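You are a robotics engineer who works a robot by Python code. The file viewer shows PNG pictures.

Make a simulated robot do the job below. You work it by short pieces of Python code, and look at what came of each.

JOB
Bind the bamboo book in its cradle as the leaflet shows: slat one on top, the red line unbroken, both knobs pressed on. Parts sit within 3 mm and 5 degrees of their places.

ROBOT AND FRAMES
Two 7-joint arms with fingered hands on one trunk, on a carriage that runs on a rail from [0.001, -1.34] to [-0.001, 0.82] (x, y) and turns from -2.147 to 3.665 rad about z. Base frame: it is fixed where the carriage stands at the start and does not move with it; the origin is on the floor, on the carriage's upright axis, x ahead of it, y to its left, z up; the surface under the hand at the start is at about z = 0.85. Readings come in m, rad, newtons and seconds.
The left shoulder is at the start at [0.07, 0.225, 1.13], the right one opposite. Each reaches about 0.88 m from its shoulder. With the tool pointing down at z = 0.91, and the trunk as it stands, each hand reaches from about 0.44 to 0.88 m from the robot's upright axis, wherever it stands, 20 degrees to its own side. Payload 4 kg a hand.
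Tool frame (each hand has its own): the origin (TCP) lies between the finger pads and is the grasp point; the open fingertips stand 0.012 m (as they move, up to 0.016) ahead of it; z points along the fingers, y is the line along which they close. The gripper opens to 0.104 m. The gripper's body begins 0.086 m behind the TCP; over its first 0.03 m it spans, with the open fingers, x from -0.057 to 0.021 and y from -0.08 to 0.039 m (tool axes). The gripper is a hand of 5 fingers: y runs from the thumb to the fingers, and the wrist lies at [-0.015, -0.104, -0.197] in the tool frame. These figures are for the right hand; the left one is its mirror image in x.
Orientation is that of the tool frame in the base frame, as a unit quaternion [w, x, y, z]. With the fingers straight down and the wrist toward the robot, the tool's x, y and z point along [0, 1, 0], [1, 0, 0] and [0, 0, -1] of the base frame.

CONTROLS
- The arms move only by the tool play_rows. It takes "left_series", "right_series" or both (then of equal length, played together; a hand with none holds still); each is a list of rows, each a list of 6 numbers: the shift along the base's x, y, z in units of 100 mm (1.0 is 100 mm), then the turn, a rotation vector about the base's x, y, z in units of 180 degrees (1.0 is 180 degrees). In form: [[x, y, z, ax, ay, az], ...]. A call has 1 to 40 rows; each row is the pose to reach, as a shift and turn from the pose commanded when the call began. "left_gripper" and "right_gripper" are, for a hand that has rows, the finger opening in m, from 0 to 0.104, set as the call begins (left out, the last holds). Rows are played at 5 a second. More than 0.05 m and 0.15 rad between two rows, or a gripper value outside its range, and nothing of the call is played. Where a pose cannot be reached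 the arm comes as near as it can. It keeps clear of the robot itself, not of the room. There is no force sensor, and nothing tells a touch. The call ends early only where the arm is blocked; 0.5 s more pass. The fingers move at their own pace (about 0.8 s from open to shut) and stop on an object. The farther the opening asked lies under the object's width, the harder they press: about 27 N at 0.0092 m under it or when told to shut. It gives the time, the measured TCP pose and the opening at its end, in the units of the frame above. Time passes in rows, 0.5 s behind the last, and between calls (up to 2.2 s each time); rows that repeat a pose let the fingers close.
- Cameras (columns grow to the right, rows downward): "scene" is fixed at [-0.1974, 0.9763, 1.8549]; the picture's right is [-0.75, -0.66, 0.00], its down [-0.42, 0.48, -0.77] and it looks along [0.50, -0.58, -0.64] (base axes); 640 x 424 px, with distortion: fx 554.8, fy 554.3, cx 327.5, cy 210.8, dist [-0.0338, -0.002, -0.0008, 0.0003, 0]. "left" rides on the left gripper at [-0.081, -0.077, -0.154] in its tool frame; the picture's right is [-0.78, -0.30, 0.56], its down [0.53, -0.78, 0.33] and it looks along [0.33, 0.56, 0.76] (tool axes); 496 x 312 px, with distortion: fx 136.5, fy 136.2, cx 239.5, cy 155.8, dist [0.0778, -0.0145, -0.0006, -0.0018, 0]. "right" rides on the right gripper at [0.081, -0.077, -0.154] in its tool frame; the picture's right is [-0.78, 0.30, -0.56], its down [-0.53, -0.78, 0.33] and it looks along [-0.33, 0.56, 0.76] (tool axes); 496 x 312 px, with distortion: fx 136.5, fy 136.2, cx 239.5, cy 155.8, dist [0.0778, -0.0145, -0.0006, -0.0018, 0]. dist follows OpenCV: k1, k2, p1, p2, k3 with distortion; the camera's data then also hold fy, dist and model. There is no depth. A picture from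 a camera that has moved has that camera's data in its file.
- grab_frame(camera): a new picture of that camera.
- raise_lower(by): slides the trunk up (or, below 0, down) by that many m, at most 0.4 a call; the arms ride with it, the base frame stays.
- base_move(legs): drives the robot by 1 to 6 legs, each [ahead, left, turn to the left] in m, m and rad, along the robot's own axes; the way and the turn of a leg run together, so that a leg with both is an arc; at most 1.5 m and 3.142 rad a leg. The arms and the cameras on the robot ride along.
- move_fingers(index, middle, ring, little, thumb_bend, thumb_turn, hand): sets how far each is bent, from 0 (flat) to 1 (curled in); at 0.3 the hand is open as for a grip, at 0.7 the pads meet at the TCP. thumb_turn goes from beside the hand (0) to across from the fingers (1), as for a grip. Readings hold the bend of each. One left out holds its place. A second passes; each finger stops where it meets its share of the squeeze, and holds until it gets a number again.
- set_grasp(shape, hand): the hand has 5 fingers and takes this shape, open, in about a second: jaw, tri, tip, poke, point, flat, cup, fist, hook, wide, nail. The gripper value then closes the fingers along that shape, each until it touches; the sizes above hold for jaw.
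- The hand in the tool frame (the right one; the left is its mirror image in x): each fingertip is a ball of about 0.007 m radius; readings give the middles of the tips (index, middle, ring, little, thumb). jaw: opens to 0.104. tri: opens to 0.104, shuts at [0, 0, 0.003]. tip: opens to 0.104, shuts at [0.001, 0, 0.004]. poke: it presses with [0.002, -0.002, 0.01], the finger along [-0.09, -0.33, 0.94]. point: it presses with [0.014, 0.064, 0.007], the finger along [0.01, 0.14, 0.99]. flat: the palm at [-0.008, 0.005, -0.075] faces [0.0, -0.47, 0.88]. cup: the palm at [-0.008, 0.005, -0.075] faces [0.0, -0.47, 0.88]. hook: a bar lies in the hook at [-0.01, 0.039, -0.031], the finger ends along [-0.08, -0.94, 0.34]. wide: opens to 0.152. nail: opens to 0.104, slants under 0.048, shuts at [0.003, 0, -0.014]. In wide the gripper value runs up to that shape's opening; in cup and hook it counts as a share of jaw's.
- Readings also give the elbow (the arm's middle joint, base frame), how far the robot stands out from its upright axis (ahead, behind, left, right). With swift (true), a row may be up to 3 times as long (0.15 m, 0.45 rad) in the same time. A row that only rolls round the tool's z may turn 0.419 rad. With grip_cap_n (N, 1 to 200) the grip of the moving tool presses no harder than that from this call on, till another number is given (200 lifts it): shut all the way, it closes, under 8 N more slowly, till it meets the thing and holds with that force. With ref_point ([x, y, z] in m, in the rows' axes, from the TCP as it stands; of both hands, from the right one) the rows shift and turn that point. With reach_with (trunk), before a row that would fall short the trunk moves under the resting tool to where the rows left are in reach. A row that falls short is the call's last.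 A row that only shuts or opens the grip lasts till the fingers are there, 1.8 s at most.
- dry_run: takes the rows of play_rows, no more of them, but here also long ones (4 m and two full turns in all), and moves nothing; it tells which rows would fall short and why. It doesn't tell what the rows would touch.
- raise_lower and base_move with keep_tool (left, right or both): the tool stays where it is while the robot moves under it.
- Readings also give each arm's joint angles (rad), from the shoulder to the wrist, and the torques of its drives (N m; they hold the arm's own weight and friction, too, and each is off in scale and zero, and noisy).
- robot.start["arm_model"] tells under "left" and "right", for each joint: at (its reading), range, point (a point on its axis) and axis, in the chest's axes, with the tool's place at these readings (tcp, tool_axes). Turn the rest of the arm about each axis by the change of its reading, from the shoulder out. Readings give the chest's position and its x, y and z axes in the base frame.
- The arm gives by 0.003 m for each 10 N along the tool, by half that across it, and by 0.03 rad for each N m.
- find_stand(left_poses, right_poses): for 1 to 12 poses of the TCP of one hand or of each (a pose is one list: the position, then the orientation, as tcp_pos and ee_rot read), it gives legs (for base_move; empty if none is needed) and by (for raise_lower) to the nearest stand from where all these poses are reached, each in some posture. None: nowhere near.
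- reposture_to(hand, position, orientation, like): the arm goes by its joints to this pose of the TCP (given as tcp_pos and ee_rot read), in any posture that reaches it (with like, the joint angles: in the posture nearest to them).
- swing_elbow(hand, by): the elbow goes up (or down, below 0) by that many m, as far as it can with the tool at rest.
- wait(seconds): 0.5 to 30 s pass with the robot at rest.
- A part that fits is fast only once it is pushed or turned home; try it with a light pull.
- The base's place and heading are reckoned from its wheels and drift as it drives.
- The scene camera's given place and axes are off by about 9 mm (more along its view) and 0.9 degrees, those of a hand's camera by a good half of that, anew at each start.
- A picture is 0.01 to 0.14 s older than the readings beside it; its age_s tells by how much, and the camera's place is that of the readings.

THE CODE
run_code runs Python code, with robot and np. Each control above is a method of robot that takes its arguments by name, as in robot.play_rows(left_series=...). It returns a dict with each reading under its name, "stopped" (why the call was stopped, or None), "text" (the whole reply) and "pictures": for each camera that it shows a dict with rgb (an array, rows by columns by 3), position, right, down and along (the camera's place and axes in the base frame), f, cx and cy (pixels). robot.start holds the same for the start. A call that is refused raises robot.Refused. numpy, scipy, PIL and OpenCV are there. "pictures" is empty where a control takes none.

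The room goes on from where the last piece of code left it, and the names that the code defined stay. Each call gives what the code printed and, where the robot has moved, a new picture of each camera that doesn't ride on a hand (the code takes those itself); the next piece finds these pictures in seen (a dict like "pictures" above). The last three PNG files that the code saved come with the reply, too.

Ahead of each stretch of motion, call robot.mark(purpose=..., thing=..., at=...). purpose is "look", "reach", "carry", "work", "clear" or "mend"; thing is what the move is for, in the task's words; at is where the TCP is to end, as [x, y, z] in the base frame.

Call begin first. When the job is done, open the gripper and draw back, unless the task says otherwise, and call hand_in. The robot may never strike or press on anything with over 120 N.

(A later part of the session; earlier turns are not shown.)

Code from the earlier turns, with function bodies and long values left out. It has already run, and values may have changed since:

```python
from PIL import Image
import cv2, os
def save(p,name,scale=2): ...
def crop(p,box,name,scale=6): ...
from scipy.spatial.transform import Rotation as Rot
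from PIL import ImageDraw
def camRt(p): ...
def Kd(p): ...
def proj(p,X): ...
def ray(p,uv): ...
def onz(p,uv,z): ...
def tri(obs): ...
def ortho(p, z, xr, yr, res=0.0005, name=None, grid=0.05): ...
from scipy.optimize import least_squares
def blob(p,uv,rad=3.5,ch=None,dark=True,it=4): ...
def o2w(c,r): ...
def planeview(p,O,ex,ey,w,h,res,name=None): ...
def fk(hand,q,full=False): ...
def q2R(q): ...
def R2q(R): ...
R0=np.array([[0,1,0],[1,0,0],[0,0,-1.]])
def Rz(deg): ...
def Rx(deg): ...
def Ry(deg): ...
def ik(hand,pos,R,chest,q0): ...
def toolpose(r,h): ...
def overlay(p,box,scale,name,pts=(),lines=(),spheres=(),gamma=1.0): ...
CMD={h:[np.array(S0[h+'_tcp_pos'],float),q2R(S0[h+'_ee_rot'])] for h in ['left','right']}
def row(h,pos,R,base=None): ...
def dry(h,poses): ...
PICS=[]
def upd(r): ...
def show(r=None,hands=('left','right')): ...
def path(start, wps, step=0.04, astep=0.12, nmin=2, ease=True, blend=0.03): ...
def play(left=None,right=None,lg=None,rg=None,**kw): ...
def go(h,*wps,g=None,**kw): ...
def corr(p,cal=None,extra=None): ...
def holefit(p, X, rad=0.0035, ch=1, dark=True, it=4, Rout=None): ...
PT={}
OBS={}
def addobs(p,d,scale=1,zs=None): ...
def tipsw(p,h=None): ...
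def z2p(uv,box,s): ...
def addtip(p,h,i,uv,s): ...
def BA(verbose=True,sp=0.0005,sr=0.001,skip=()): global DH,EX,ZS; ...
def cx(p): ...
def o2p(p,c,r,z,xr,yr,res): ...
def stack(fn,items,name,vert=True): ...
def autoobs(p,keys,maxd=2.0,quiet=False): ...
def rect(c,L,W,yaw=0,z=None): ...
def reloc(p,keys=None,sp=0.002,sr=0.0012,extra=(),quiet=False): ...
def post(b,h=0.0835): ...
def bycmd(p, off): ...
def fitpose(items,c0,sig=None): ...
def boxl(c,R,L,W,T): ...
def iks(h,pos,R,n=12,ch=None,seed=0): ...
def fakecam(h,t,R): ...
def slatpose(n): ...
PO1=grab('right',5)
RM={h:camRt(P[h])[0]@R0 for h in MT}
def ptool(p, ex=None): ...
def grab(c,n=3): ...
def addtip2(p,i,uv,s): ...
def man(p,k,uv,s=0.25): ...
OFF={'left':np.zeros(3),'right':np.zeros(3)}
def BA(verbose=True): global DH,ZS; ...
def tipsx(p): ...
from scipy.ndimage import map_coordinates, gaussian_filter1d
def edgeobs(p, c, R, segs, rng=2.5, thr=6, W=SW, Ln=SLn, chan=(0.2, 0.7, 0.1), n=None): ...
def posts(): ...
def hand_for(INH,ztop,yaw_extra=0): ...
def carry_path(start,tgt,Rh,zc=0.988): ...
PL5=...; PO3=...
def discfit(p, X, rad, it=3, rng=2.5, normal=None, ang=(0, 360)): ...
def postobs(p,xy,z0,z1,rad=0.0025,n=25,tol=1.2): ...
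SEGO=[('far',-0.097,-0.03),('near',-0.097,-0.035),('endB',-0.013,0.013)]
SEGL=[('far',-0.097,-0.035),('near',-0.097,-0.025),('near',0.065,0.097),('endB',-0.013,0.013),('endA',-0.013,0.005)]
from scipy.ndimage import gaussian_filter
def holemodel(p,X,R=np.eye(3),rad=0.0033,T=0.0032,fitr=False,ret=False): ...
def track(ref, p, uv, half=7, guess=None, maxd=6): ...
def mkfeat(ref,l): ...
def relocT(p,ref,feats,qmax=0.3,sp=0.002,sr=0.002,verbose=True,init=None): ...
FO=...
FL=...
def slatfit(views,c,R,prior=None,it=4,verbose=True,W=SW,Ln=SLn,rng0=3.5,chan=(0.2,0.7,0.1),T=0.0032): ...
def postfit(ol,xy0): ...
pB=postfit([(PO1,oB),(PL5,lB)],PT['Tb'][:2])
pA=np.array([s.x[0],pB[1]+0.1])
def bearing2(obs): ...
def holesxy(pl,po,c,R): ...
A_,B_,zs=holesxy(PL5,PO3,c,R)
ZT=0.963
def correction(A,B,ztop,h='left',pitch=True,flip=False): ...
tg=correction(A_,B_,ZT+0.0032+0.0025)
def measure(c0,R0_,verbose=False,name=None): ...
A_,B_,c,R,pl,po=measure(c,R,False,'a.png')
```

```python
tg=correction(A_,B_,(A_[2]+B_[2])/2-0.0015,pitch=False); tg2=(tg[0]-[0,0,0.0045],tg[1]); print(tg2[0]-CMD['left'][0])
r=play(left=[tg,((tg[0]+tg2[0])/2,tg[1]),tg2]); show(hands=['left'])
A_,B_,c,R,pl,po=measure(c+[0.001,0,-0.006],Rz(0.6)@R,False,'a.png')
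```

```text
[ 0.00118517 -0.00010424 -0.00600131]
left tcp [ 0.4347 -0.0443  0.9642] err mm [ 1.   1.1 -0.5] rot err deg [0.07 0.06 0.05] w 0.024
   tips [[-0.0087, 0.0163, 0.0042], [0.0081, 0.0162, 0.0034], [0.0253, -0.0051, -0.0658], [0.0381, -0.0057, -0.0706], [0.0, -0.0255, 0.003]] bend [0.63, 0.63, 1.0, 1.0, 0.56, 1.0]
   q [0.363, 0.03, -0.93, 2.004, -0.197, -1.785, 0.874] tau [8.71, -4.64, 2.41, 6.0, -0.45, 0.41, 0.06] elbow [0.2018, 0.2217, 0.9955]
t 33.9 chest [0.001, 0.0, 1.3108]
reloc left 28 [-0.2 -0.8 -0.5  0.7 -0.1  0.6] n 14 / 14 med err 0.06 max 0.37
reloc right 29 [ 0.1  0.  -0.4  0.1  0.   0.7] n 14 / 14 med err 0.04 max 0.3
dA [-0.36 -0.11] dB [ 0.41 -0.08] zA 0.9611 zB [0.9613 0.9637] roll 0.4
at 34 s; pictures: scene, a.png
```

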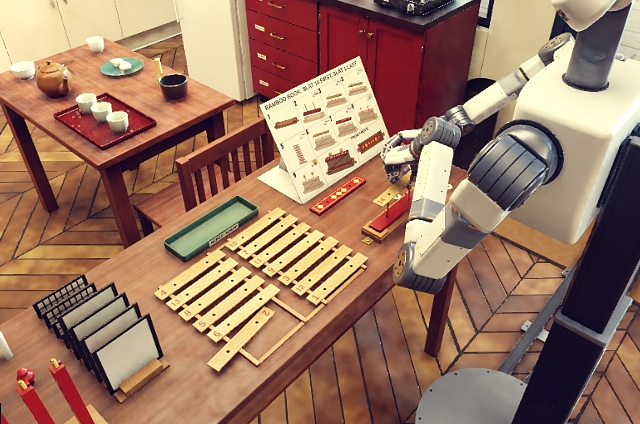

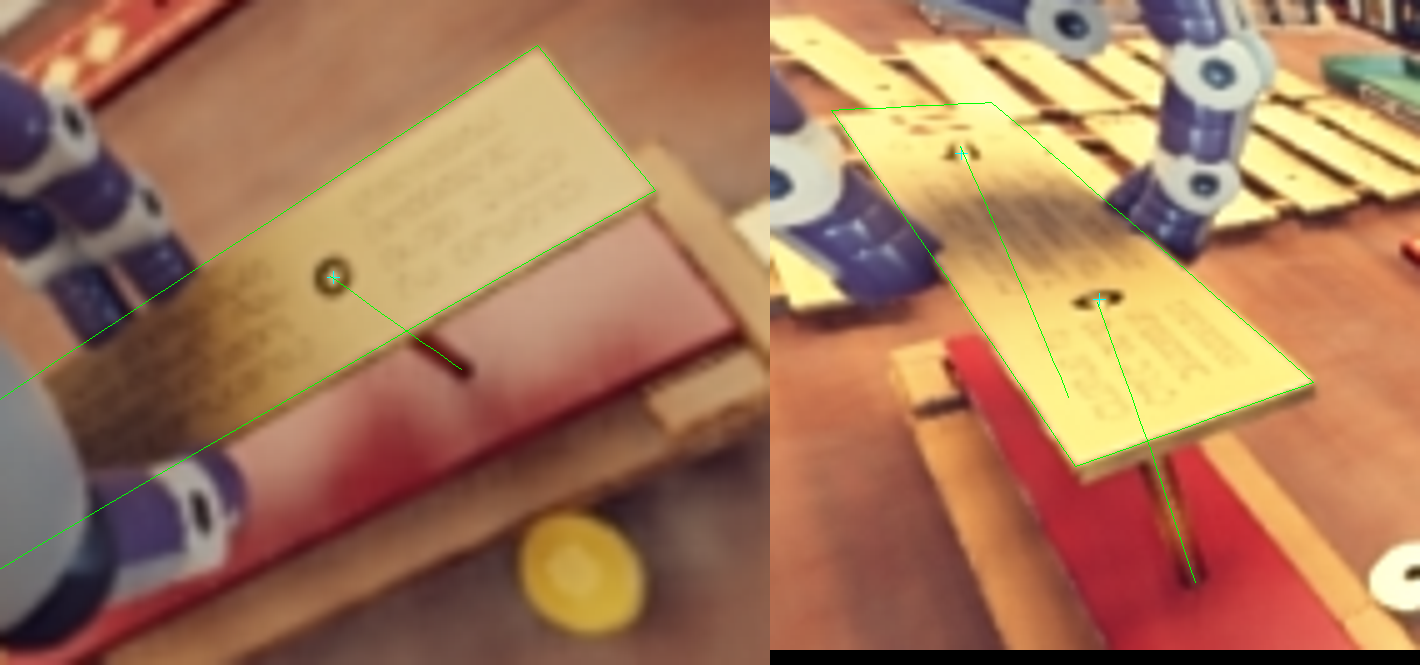

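```python
tg=correction(A_,B_,0.889); m=np.r_[(pA+pB)/2,0]; print(tg[0],np.degrees(Rot.from_matrix(tg[1]@R0.T).as_rotvec()))
mid=(np.r_[tg[0][:2],CMD['left'][0][2]-0.012],tg[1])
r=go('left',mid,tg,step=0.014,blend=0.005); show(hands=['left'])
po=grab('right'); pl=grab('left'); relocT(po,PO1,FO,init=EX[PO1['id']])
pc_=np.r_[(pA+pB)/2,0.889]
overlay(cx(po),(30,60,230,260),6,'a.png',lines=[rect(pc_,0.2,0.032,0.14)]+[np.array([[*q,0.88],[*q,ZT]]) for q in(pA,pB)]);
overlay(corr(pl),(150,90,380,280),5,'b.png',lines=[rect(pc_,0.2,0.032,0.14)]);
```

```text
[ 0.43361476 -0.04535509  0.89094686] [ 0.2038686   0.03508223 -1.06553667]
left tcp [ 0.435  -0.0462  0.8925] err mm [ 1.4 -0.8  1.6] rot err deg [-0.05 -0.36  0.09] w 0.0243
   tips [[-0.0087, 0.0163, 0.0042], [0.0081, 0.0162, 0.0034], [0.0253, -0.0051, -0.0658], [0.0381, -0.0057, -0.0706], [0.0008, -0.0258, 0.0026]] bend [0.63, 0.64, 1.0, 1.0, 0.56, 1.0]
   q [0.298, 0.08, -0.983, 1.868, -0.241, -1.593, 0.942] tau [6.45, -3.55, 1.66, 4.43, -0.05, 0.16, 0.08] elbow [0.1804, 0.2367, 0.9886]
t 35.6 chest [-0.0004, -0.0, 1.3111]
reloc right 30 [ 0.1  4.2 -4.   1.  -0.3 -0.2] n 13 / 14 med err 0.04 max 0.49
at 36 s; pictures: scene, a.png, b.png
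```

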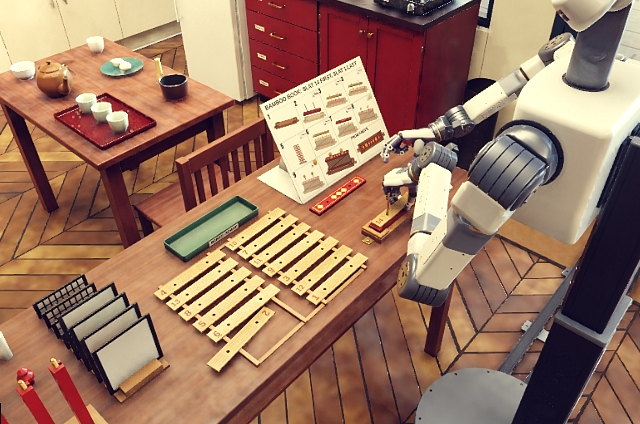

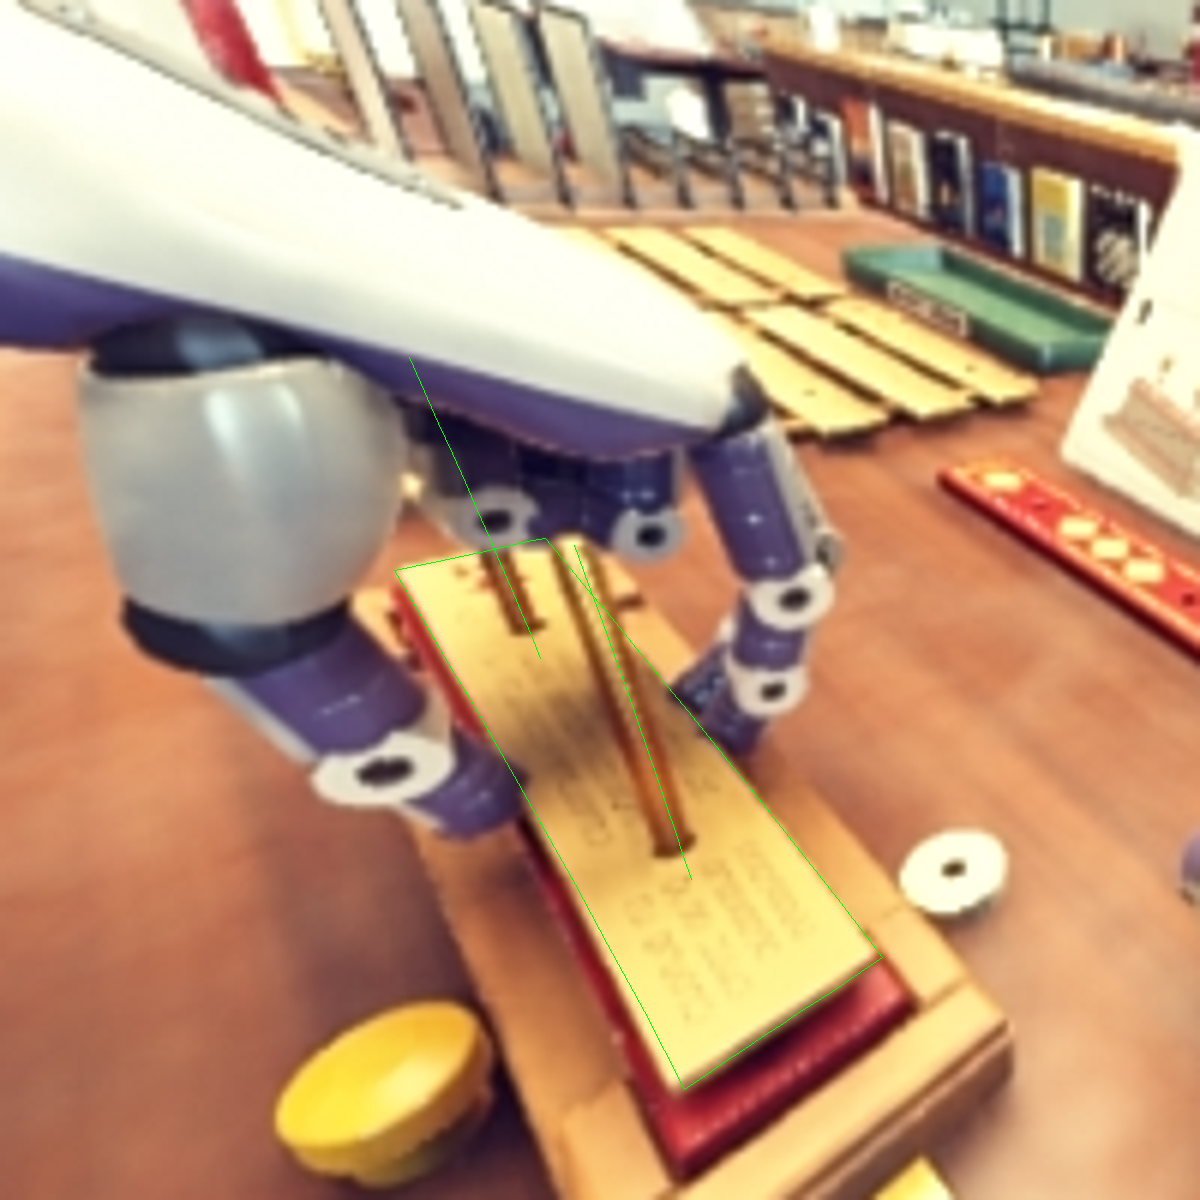

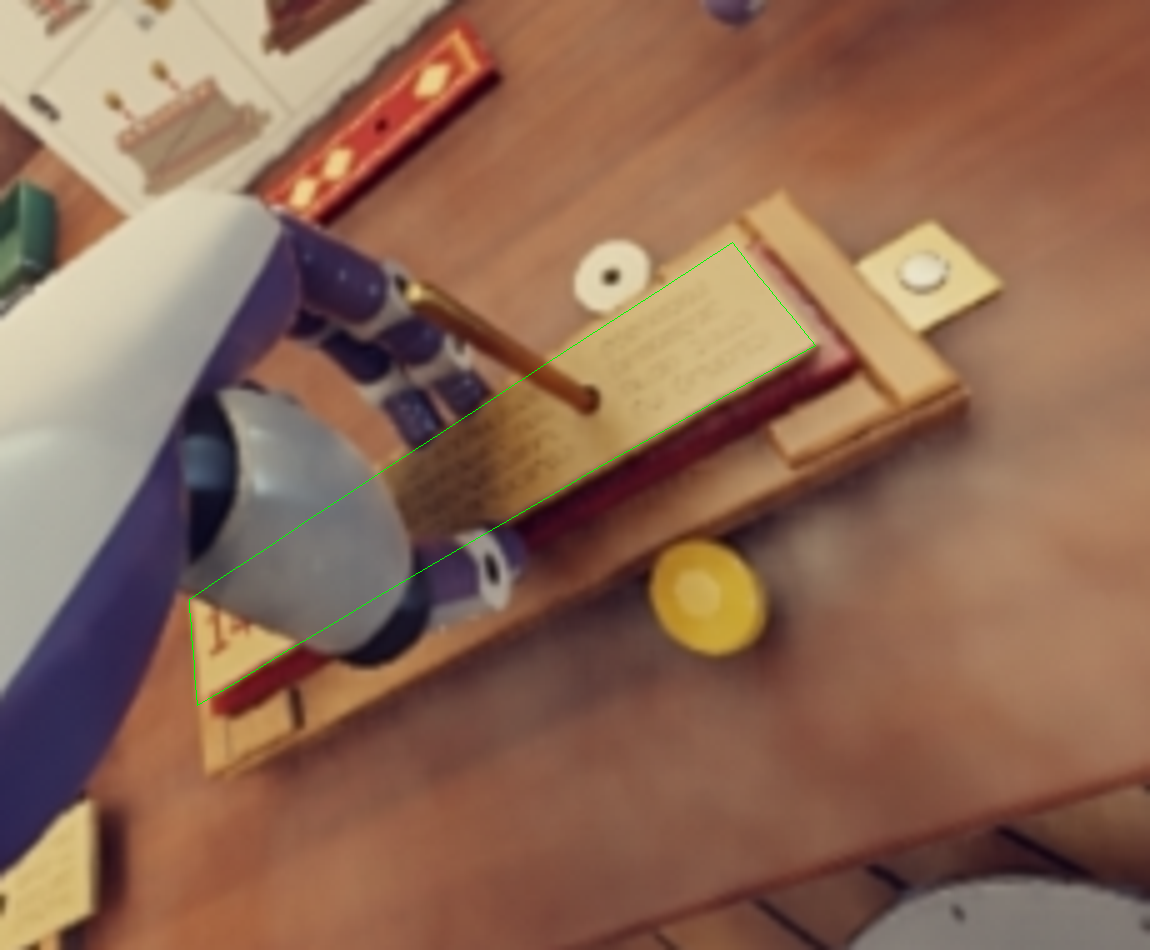

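```python
show(hands=['right'])
p=PICS[29]; t=PICS[28]['cmd']+OFF['left']
def sideview(p,y,xr,zr,res=0.0001,name=None):
    xs=np.arange(xr[0],xr[1],res); zs=np.arange(zr[1],zr[0],-res); X,Z=np.meshgrid(xs,zs)
    uv=proj(cx(p),np.stack([X,np.full_like(X,y),Z],-1)).astype(np.float32); I=Image.fromarray(cv2.remap(p['rgb'],uv[...,0],uv[...,1],cv2.INTER_CUBIC)); d=ImageDraw.Draw(I)
    for x in np.arange(np.ceil(xr[0]/0.005)*0.005,xr[1],0.005):
        for z in np.arange(np.ceil(zr[0]/0.005)*0.005,zr[1],0.005):
            c_,r_=(x-xr[0])/res,(zr[1]-z)/res; d.line([(c_-3,r_),(c_+3,r_)],fill=(0,255,255)); d.line([(c_,r_-3),(c_,r_+3)],fill=(0,255,255))
            if abs(x-np.ceil(xr[0]/0.005)*0.005)<1e-6: d.text((0,r_),f'{z:.3f}',fill=(0,0,0))
        d.text(((x-xr[0])/res-12,0),f'{x:.3f}',fill=(0,0,0))
    if name: I.save(name)
    return I
print(t); sideview(p,t[1]-0.004,(0.375,0.485),(0.945,1.01),0.00008,'a.png');
for n in range(13,0,-1): print(n,*[np.round(v,4) for v in slatpose(n)])
```

```text
right tcp [ 0.5274 -0.1577  0.9172] err mm [-0.7 -0.5 -1.7] rot err deg [ 0.02  0.06 -0.01] w 0.051
   tips [[0.0095, 0.0325, 0.004], [-0.0084, 0.0334, 0.0037], [-0.0246, -0.0071, -0.0563], [-0.0361, -0.0085, -0.0624], [-0.0002, -0.0324, 0.003]] bend [0.51, 0.5, 0.95, 0.96, 0.51, 1.0]
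   q [1.148, 0.983, -1.92, 1.593, -2.454, -0.365, -2.082] tau [13.42, 3.24, 7.66, 1.58, 0.33, -1.54, 0.09] elbow [0.2534, -0.4962, 1.2203]
t 35.6 chest [-0.0004, -0.0, 1.3111]
[ 0.43415468 -0.04493223  0.9639997 ]
13 [0.6283 0.4835 0.8632] 0.7946
12 [0.4434 0.2592 0.8632] 1.5861
11 [0.5848 0.2635 0.8632] 0.8118
10 [0.6789 0.2629 0.8633] 1.5535
9 [0.5376 0.2628 0.8632] 0.403
8 [0.5813 0.4836 0.8632] 0.4292
7 [0.6318 0.2619 0.8632] 1.7193
6 [0.4872 0.4781 0.8632] 0.7335
5 [0.5341 0.4814 0.8632] 1.5361
4 [0.6756 0.4835 0.8632] 0.8634
3 [0.4905 0.2574 0.8632] 1.5504
2 [0.4389 0.5283 0.8619] 9.6244
1 [0.3963 0.2563 0.8632] 0.9824
at 36 s; pictures: a.png
```

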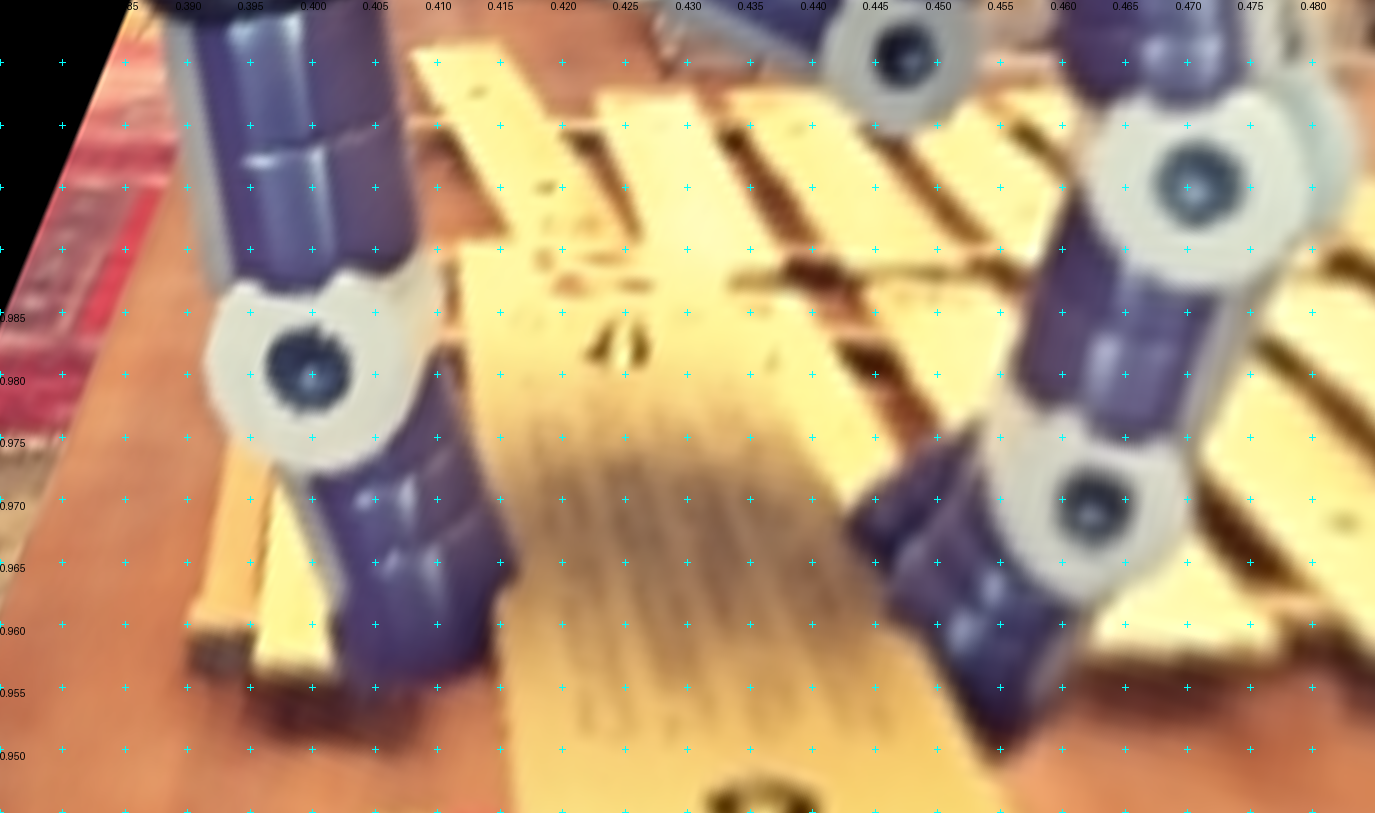

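```python
ZG=0.8662; DY=0.011; OPEN=0.032
def bycmd2(p,rot_cmd=0.5):
    # camera pose from the commanded tool pose (its rotation half from the reading)
    h=p['cam']; t,R=ptool(p,np.zeros(6)); Rc,c=camRt(p); e=np.zeros(6)
    e[:3]=rot_cmd*Rot.from_matrix(RM[h]@p['cmdR'].T@Rc.T).as_rotvec()
    t2,R2=ptool(p,e); e[3:]=Rc@(0.75*(p['cmd']+OFF[h]-t2)+0.1*(np.array(p['r'][h+'_tcp_pos'])-t2)); EX[p['id']]=e
def grasp_pose(c,yaw,z=ZG):
    Rh=Rz(yaw)@R0; t=np.array(c)-Rh@np.array([DY,-0.0006,0]); t[2]=z
    return t-np.r_[OFF['left'][:2],0],Rh
def back_path(start,tgt,Rh,zup=0.985):
    s=start[0]
    wps=[((s[0],s[1],zup),start[1]),((max(0.47,s[0]+(tgt[0]-s[0])*0.45),s[1]+(tgt[1]-s[1])*0.45,zup-0.005),Rh),((tgt[0],tgt[1],tgt[2]+0.03),Rh),(tgt,Rh)]
    return path(start,wps,step=0.04,blend=0.022)
def release_and_reach(n,prev):
    robot.mark(purpose='clear',thing=f'slat {prev}',at=(np.r_[CMD['left'][0][:2],0.985]).round(3).tolist())
    play(lg=OPEN,grip_cap_n=10)
    c,yaw=slatpose(n); t,Rh=grasp_pose(c,yaw); ps=back_path(CMD['left'],t+[0,0,0.022],Rh)
    tx=robot.dry_run(left_series=[row('left',*q) for q in ps])['text']
    if 'every row' not in tx: print(tx); return
    robot.mark(purpose='reach',thing=f'slat {n}',at=t.round(3).tolist())
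    play(left=ps); show(hands=['left'])
SEGP=[('far',-0.097,-0.045),('near',-0.097,-0.04),('endB',-0.013,0.013)]
def look_slat(n,name='a.png'):
    p=grab('left'); bycmd2(p); c0,y0=slatpose(n)
    c,R=slatfit([(p,SEGP,'b')],c0,Rz(y0),prior=(c0,Rz(y0),np.array([.01,.01,.0001,.001,.001,.1])),verbose=False)
    yaw=np.degrees(Rot.from_matrix(R).as_rotvec()[2]); print('slat',n,'seen - known mm',((c-c0)*1000).round(1),'yaw',round(yaw,2),round(y0,2))
    if name: overlay(cx(p),(150,60,400,250),4,name,lines=[rect(c,0.2,0.032,yaw)],spheres=[(x,0.007) for x in tipsx(p)[[0,1,4]]])
    return c,yaw,p
def look_posts(z0,name='b.png',update=True):
    global pA,pB,POLAST
    po=grab('right',3); relocT(po,PO1,FO,init=EX[PO1['id']],sr=0.004); POLAST=po; out=[]
    for q,tol in((pA,1.5),(pB,2.0)):
        o=postobs(po,q,z0+0.006,0.958,rad=0.0028,tol=tol); o=[x for x in o if abs(x[3]-0.0057)<0.0006]
        s=least_squares(lambda x:[(proj(cx(po),np.array([x[0],q[1],z]))-uv)@nr for z,uv,nr,_,_ in o]+[0],[q[0]],x_scale=1e-3,loss='soft_l1',f_scale=0.1); out.append((round((s.x[0]-q[0])*1000,2),len(o)))
        if update and len(o)>=5: q[0]=s.x[0]
    print('posts moved',out,pA.round(4),pB.round(4))
    if name: overlay(cx(po),(50,90,220,270),5,name,lines=[rect(np.r_[(pA+pB)/2,z0],0.2,0.032,0.14)]+[np.array([[*q,z0],[*q,ZT]]) for q in(pA,pB)])
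    return po
release_and_reach(13,14)
c,yaw,p=look_slat(13); po=look_posts(0.8832)
```

```text
left tcp [0.6286 0.4728 0.8879] err mm [-0.   0.8 -0.3] rot err deg [-0.08  0.08  0.02] w 0.0316
   tips [[-0.0087, 0.0234, 0.0044], [0.009, 0.0228, 0.0028], [0.0243, -0.0066, -0.0562], [0.0364, -0.009, -0.0617], [0.0001, -0.0235, 0.0032]] bend [0.58, 0.58, 0.95, 0.96, 0.58, 1.0]
   q [0.483, 0.719, -0.244, 1.176, 0.801, -0.96, -0.087] tau [12.74, 9.81, 5.25, 5.0, 0.15, 0.7, -0.04] elbow [0.212, 0.4461, 1.0889]
t 40.9 chest [0.0002, 0.0, 1.3105]
slat 13 seen - known mm [ 0.2 -0.5  0. ] yaw 0.57 0.79
reloc right 33 [-0.6 -0.7  1.1  0.5 -0.5  0.2] n 14 / 14 med err 0.03 max 0.17
posts moved [(np.float64(-0.31), 20), (np.float64(-0.86), 24)] [0.43   0.0158] [ 0.4297 -0.0842]
at 41 s; pictures: scene, a.png, b.png
```

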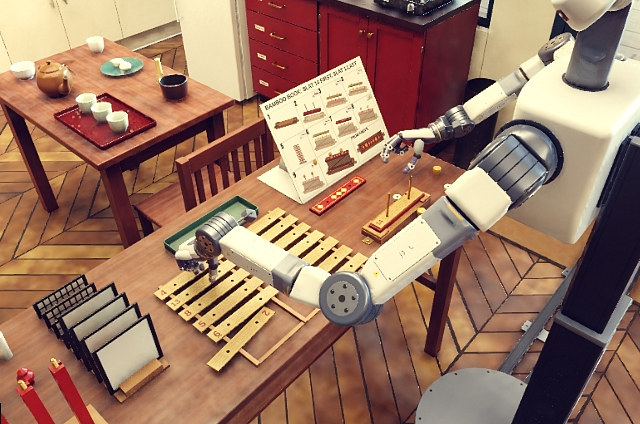

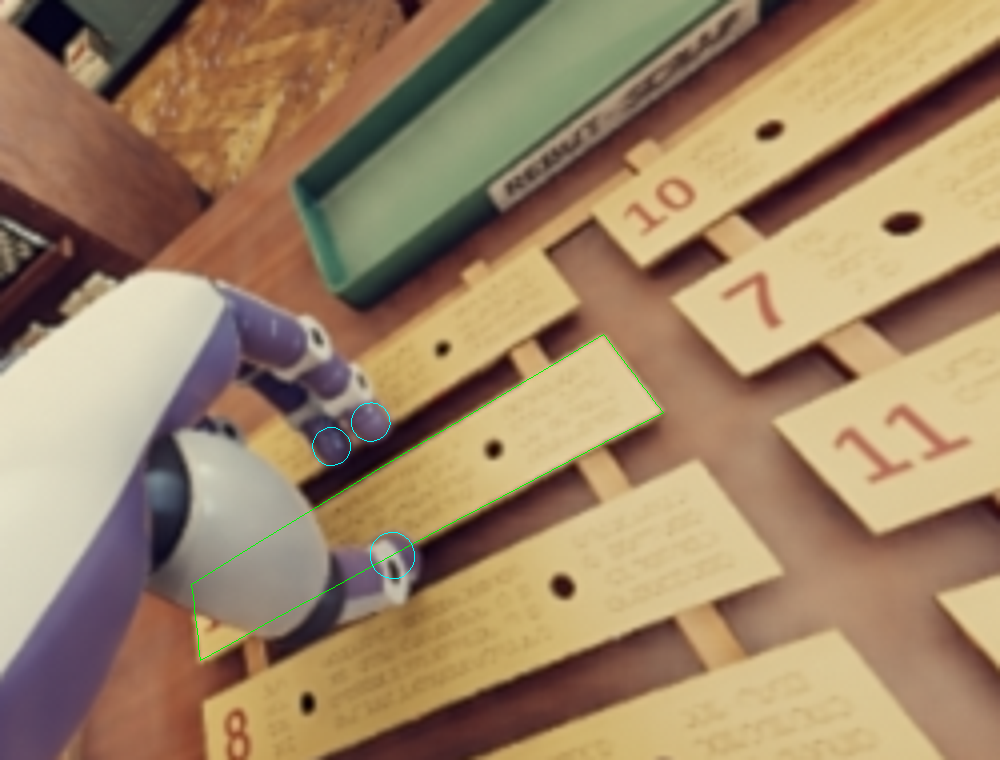

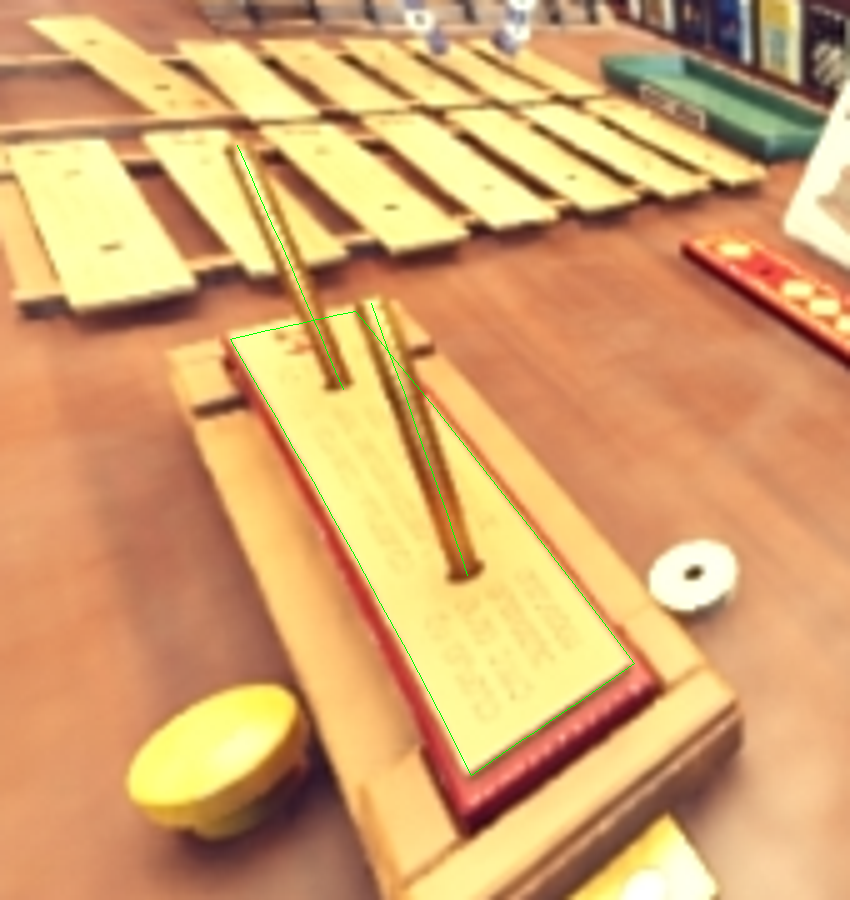

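```python
def inhand(p,c,yaw,dz=0.0):
    c1,R1=slatfit([(p,SEGP+[('near',0.07,0.097)],'b')],c,Rz(yaw),prior=(c,Rz(yaw),np.array([.01,.01,.0002,.002,.002,.1])),verbose=False)
    t,Rt=ptool(p); I=(Rt.T@(c1-t),Rt.T@R1); print('in hand',(I[0]*1000).round(1),np.degrees(Rot.from_matrix(R0@I[1]).as_rotvec()).round(2)); return I
t,Rh=grasp_pose(c,yaw)
r=go('left',(t,Rh),step=0.012); show(hands=['left'])
p1=grab('left'); bycmd2(p1)
r=play(lg=0.026,grip_cap_n=10); show(hands=['left'])
p2=grab('left'); EX[p2['id']]=EX[p1['id']]; bycmd2(p2); INH=inhand(p2,c,yaw)
for p,n in [(p1,'a.png'),(p2,'b.png')]: overlay(cx(p),(180,120,350,250),6,n,spheres=[(x,0.007) for x in tipsx(p)[[0,1,4]]],lines=[rect(c,0.2,0.032,yaw)]);
```

```text
left tcp [0.6298 0.4718 0.8682] err mm [1.1 0.2 2. ] rot err deg [ 0.   -0.16  0.24] w 0.0315
   tips [[-0.009, 0.0216, 0.0038], [0.0092, 0.0204, 0.003], [0.0243, -0.0066, -0.0562], [0.0364, -0.009, -0.0617], [0.0001, -0.0235, 0.0032]] bend [0.58, 0.6, 0.95, 0.96, 0.58, 1.0]
   q [0.48, 0.696, -0.25, 1.129, 0.798, -0.911, -0.113] tau [10.56, 9.26, 4.33, 4.24, 0.09, 0.4, 0.05] elbow [0.2088, 0.4404, 1.0857]
t 42.2 chest [-0.0011, -0.0004, 1.3095]
left tcp [0.6296 0.472  0.8683] err mm [0.9 0.4 2.1] rot err deg [-0.08 -0.08  0.24] w 0.0276
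   tips [[-0.0087, 0.0212, 0.0037], [0.0085, 0.02, 0.0032], [0.025, -0.0063, -0.0615], [0.0361, -0.0076, -0.0658], [-0.0005, -0.0216, 0.0029]] bend [0.6, 0.6, 0.99, 1.0, 0.59, 1.0]
   q [0.48, 0.696, -0.25, 1.127, 0.798, -0.913, -0.113] tau [11.65, 8.69, 4.01, 4.05, 0.21, 0.27, 0.01] elbow [0.2088, 0.4404, 1.0857]
t 43.1 chest [-0.0012, -0.0004, 1.3095]
in hand [10.7 -1.5  3. ] [0.04 0.08 1.22]
at 43 s; pictures: scene, a.png, b.png
```

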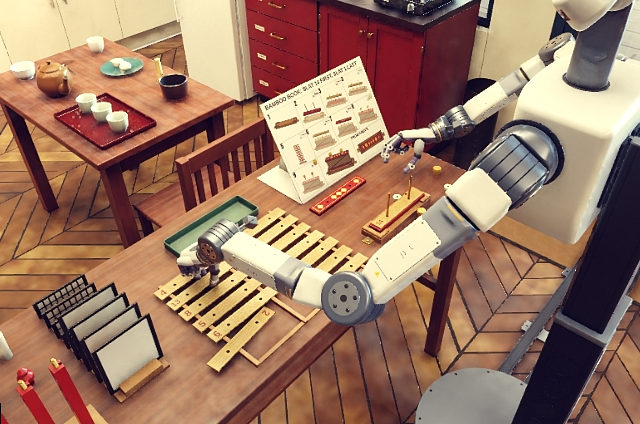

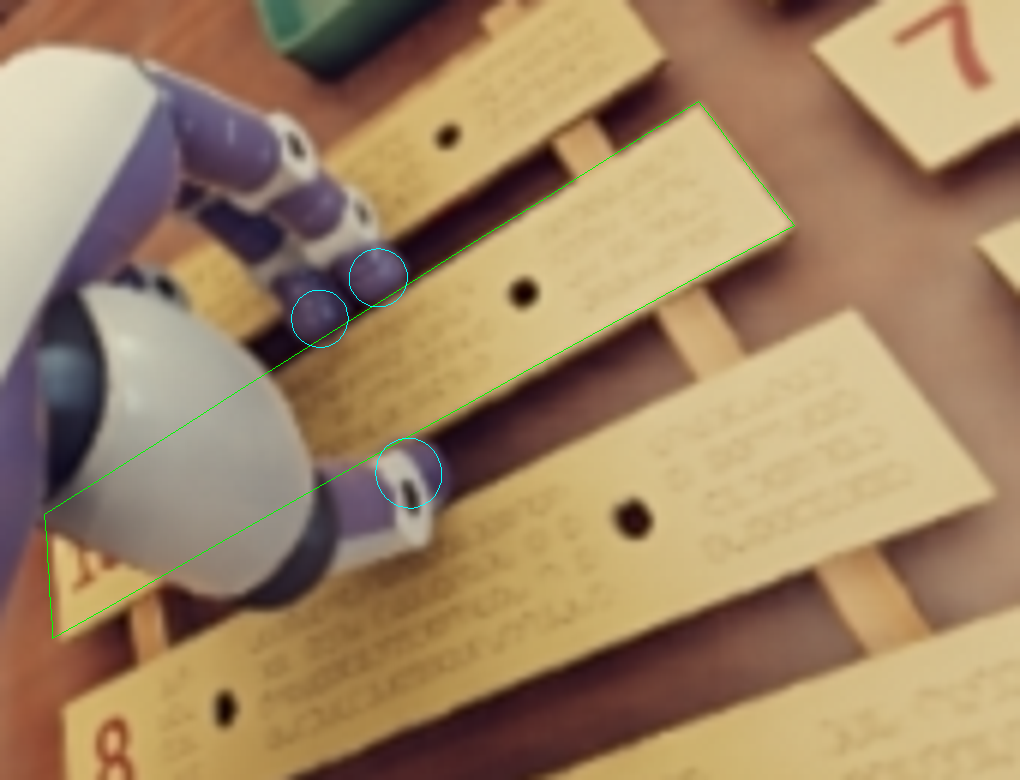

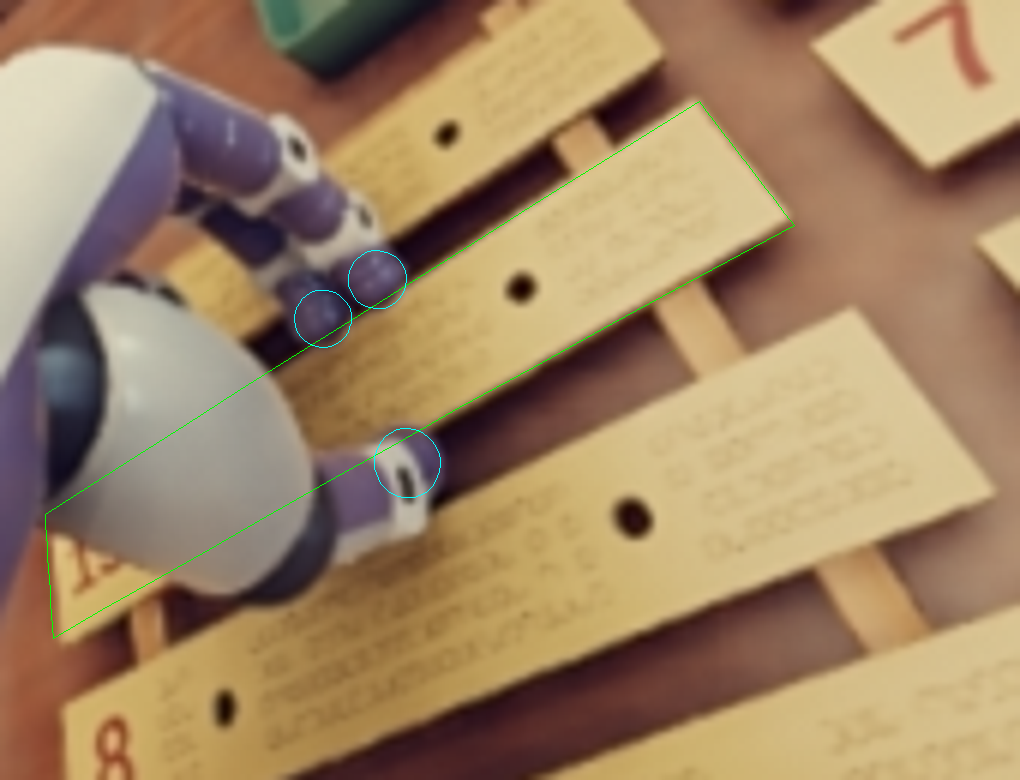

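```python
for q in [p,p1,p2]:
    EX.pop(q['id']); autoobs(q,['8a','8b','5b','7a','10a','11a','10b','7b','9a'],3.0,quiet=True); reloc(q,sr=0.002); print('true-cmd',np.round((ptool(q)[0]-q['cmd'])*1000,1),'4b moved',((onz(cx(q),holefit(q,PT['4b']),ZS)[0]-PT['4b'])*1000).round(1))
INH=inhand(p2,c,yaw)
```

```text
reloc 35 [ 1.1  1.5 -3.5  0.1 -0.6  0.7] rms 0.18 n 6
true-cmd [1.2 0.9 2.3] 4b moved [ 0.6  0.2 -0. ]
reloc 34 [ 1.2  1.8 -3.3 -0.1 -0.6  0.5] rms 0.19 n 6
true-cmd [1.3 0.8 2.6] 4b moved [ 0.2  0.3 -0. ]
reloc 35 [ 1.1  1.5 -3.5  0.1 -0.6  0.7] rms 0.18 n 6
true-cmd [1.2 0.9 2.3] 4b moved [ 0.6  0.2 -0. ]
in hand [11.  -0.5  5.2] [-0.15  0.09  1.2 ]
at 43 s; pictures: none, as the robot has not moved
```

```python
robot.mark(purpose='mend',thing='slat 13, for a deeper pinch',at=[0.625,0.472,0.866])
t0,Rh=CMD['left'][0].copy(),CMD['left'][1]
def hook_rows(t,Rh):
    return [(np.r_[t[0]-0.002,t[1],0.8695],Rh),(np.r_[t[0]-0.0055,t[1],0.869],Rh),(np.r_[t[0]-0.0055,t[1],0.8685],Rh),(np.r_[t[0]-0.0043,t[1],0.866],Rh)]
r=play(left=hook_rows(t0,Rh),lg=OPEN); show(hands=['left'])
p1=grab('left')
r=play(lg=0.026); show(hands=['left'])
p2=grab('left')
for q in [p1,p2]:
    autoobs(q,['5b','7a','10a','11a','10b','7b','9a'],3.0,quiet=True); reloc(q,sr=0.002); print('true-cmd',np.round((ptool(q)[0]-q['cmd'])*1000,1))
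INH=inhand(p2,c+[-0.004,0,0],yaw)
for q,n in [(p1,'a.png'),(p2,'b.png')]: overlay(cx(q),(180,120,350,250),6,n,spheres=[(x,0.007) for x in tipsx(q)[[0,1,4]]],lines=[rect(slatpose(k)[0],0.2,0.032,slatpose(k)[1]) for k in (13,4,8)]);
```

```text
left tcp [0.6253 0.4719 0.8661] err mm [0.9 0.3 0.1] rot err deg [-0.16  0.16  0.24] w 0.0319
   tips [[-0.0087, 0.023, 0.0041], [0.0076, 0.0219, 0.0028], [0.0247, -0.0073, -0.0596], [0.0361, -0.0076, -0.0658], [-0.0004, -0.0235, 0.0027]] bend [0.58, 0.59, 0.98, 1.0, 0.57, 1.0]
   q [0.461, 0.703, -0.246, 1.145, 0.799, -0.913, -0.106] tau [12.29, 9.27, 4.48, 4.46, 0.12, 0.54, -0.03] elbow [0.2026, 0.4415, 1.0812]
t 44.2 chest [-0.0007, -0.0003, 1.3095]
left tcp [0.6244 0.4712 0.8667] err mm [-0.  -0.4  0.7] rot err deg [-0.08  0.08  0.24] w 0.0302
   tips [[-0.0082, 0.0208, 0.0035], [0.0096, 0.0209, 0.0028], [0.0251, -0.0071, -0.0625], [0.0356, -0.0073, -0.0666], [0.0001, -0.0219, 0.0014]] bend [0.6, 0.6, 0.99, 1.0, 0.58, 1.0]
   q [0.461, 0.702, -0.246, 1.145, 0.799, -0.911, -0.108] tau [12.46, 9.5, 4.81, 4.56, 0.13, 0.41, 0.04] elbow [0.2072, 0.4404, 1.0836]
t 45.1 chest [-0.0007, -0.0002, 1.3095]
reloc 36 [-0.3  0.8 -0.5  0.1  0.1  0.8] rms 0.14 n 4
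true-cmd [0.4 0.9 0.3]
reloc 37 [ 0.5  0.2  0.  -0.   0.9  1.5] rms 0.01 n 3
true-cmd [ 0.8  0.7 -0.6]
in hand [11.1 -0.2  2.1] [-0.04 -0.01  1.3 ]
at 45 s; pictures: scene, a.png, b.png
```

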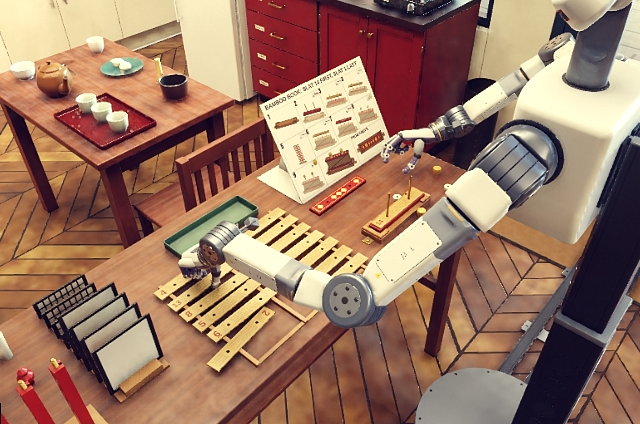

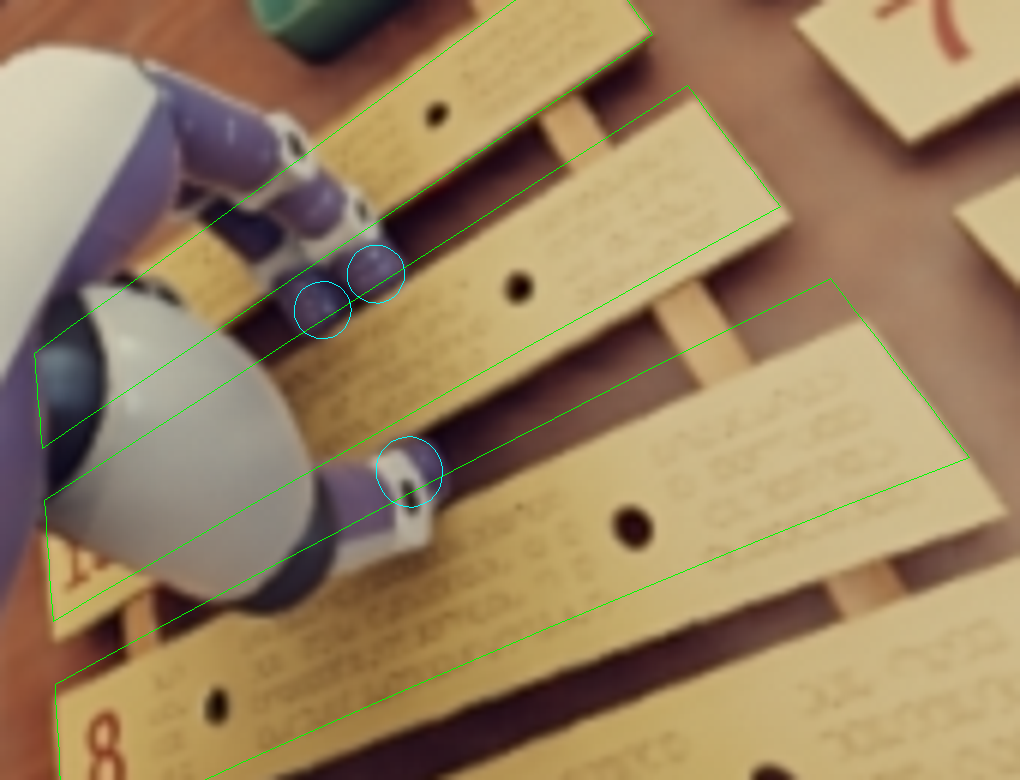

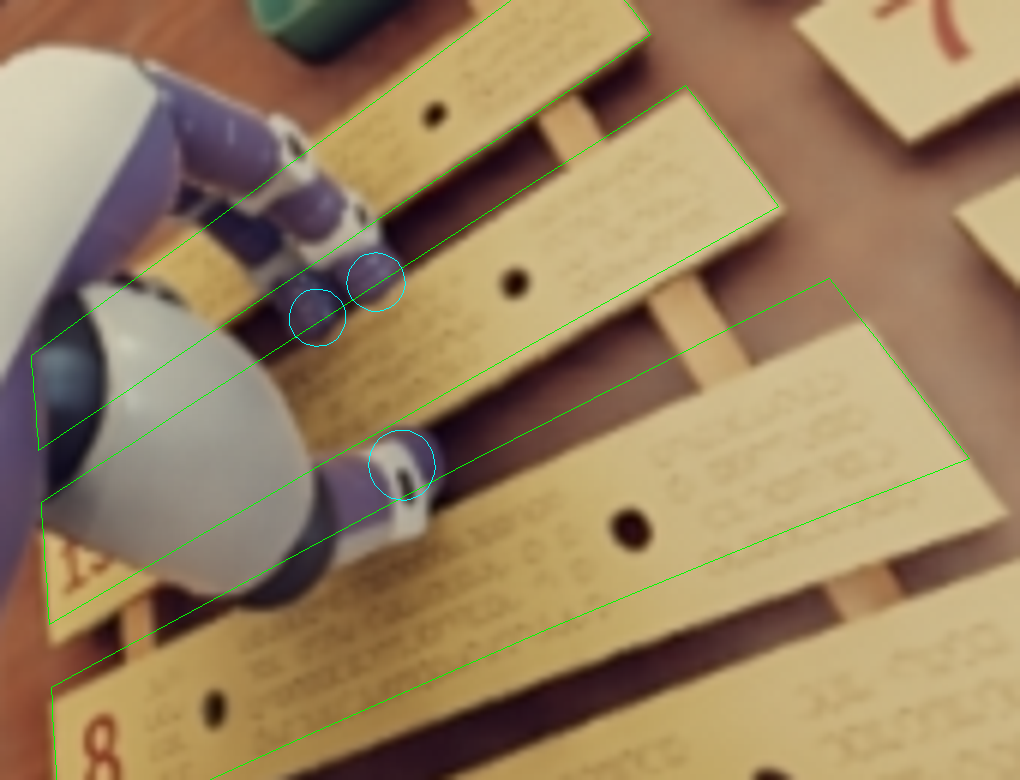

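```python
def refind(p,n,shift=0.0,segs=None):
    # new place of a nudged slat
    c0,y0=slatpose(n); best=None; g=p['rgb'][...,1].astype(float)
    for dx in np.arange(-0.012,0.0121,0.001):
        uv=proj(cx(p),PT[f'{n}b']+[dx,0,0]); v=map_coordinates(gaussian_filter(g,1.2),[[uv[1]],[uv[0]]],order=1)[0]
        if best is None or v<best[0]: best=(v,dx)
    c,R=slatfit([(p,segs or [('far',-0.097,-0.03),('near',-0.097,0.0),('endB',-0.013,0.013)],'b')],c0+[best[1],0,0],Rz(y0),prior=(c0,Rz(y0),np.array([.02,.01,.0001,.001,.001,.1])),verbose=False)
    PT[f'{n}a']=c+R@[0,0.05,0]; PT[f'{n}b']=c+R@[0,-0.05,0]; print('slat',n,'moved',((c-c0)*1000).round(1),'yaw',round(slatpose(n)[1],2))
for k in list(OBS): pass
refind(p2,8); refind(p2,4,segs=[('far',-0.097,-0.06),('near',-0.097,-0.055),('endB',-0.013,0.013)])
def posts():
    d=pA-pB; return np.r_[(pA+pB)/2,ZT],np.degrees(np.arctan2(-d[0],d[1]))
OFFP=np.array([0.0012,0.0007,-0.0010])   # true minus commanded, over the posts
def carry(n,INH,ztop=0.972,zend=0.89):
    pc,py=posts(); yh=py-np.degrees(Rot.from_matrix(R0@INH[1]).as_rotvec()[2]); Rh=Rz(yh)@R0
    tgt=np.r_[pc[:2],ztop]-Rh@INH[0]-OFFP
    ps=carry_path(CMD['left'],tgt,Rh); tx=robot.dry_run(left_series=[row('left',*q) for q in ps])['text']
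    if 'every row' not in tx: print(tx); return
    robot.mark(purpose='carry',thing=f'slat {n} onto the posts',at=np.r_[tgt[:2],zend].round(3).tolist())
    play(left=ps); show(hands=['left'])
    return measure(np.r_[pc[:2],ztop],Rz(py),False,'a.png')
A_,B_,c,R,pl,po=carry(13,INH)
lB2=postobs(pl,pB,0.888,0.916,n=12); print('post B in the left picture',np.round([x[4] for x in lB2],2),np.round([x[3]*1000 for x in lB2],1))
```

```text
slat 8 moved [-5.9  0.   0. ] yaw -0.91
slat 4 moved [ 1.2 -0.1  0. ] yaw 0.69
left tcp [ 0.429  -0.047   0.9733] err mm [ 0.4 -1.  -1.8] rot err deg [-0.24 -0.08 -0.14] w 0.0301
   tips [[-0.0082, 0.0208, 0.0035], [0.0096, 0.0209, 0.0028], [0.0249, -0.0047, -0.0647], [0.0371, -0.0047, -0.07], [0.0003, -0.0209, 0.0021]] bend [0.6, 0.6, 1.0, 1.0, 0.59, 1.0]
   q [0.396, 0.03, -0.96, 2.019, -0.185, -1.831, 0.878] tau [8.93, -4.7, 2.55, 5.73, -0.49, 0.45, 0.06] elbow [0.2148, 0.2181, 0.9973]
t 49.9 chest [0.0003, -0.0007, 1.31]
reloc left 38 [-0.7 -1.   1.3 -0.  -0.7 -0.1] n 14 / 14 med err 0.05 max 0.57
reloc right 39 [-0.5 -0.1  0.7  0.8 -0.6 -0.2] n 14 / 14 med err 0.04 max 0.82
dA [ 1.16 -0.65] dB [-0.71 -0.59] zA 0.9705 zB [0.971  0.9729] roll -0.3
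post B in the left picture [ 0.11  0.05 -0.06 -0.08 -0.14 -0.1  -0.11 -0.07 -0.09 -0.1  -0.11 -0.13] [6.4 5.9 5.5 5.4 5.2 5.3 5.3 5.1 5.  5.  5.  4.9]
at 50 s; pictures: scene, a.png
```

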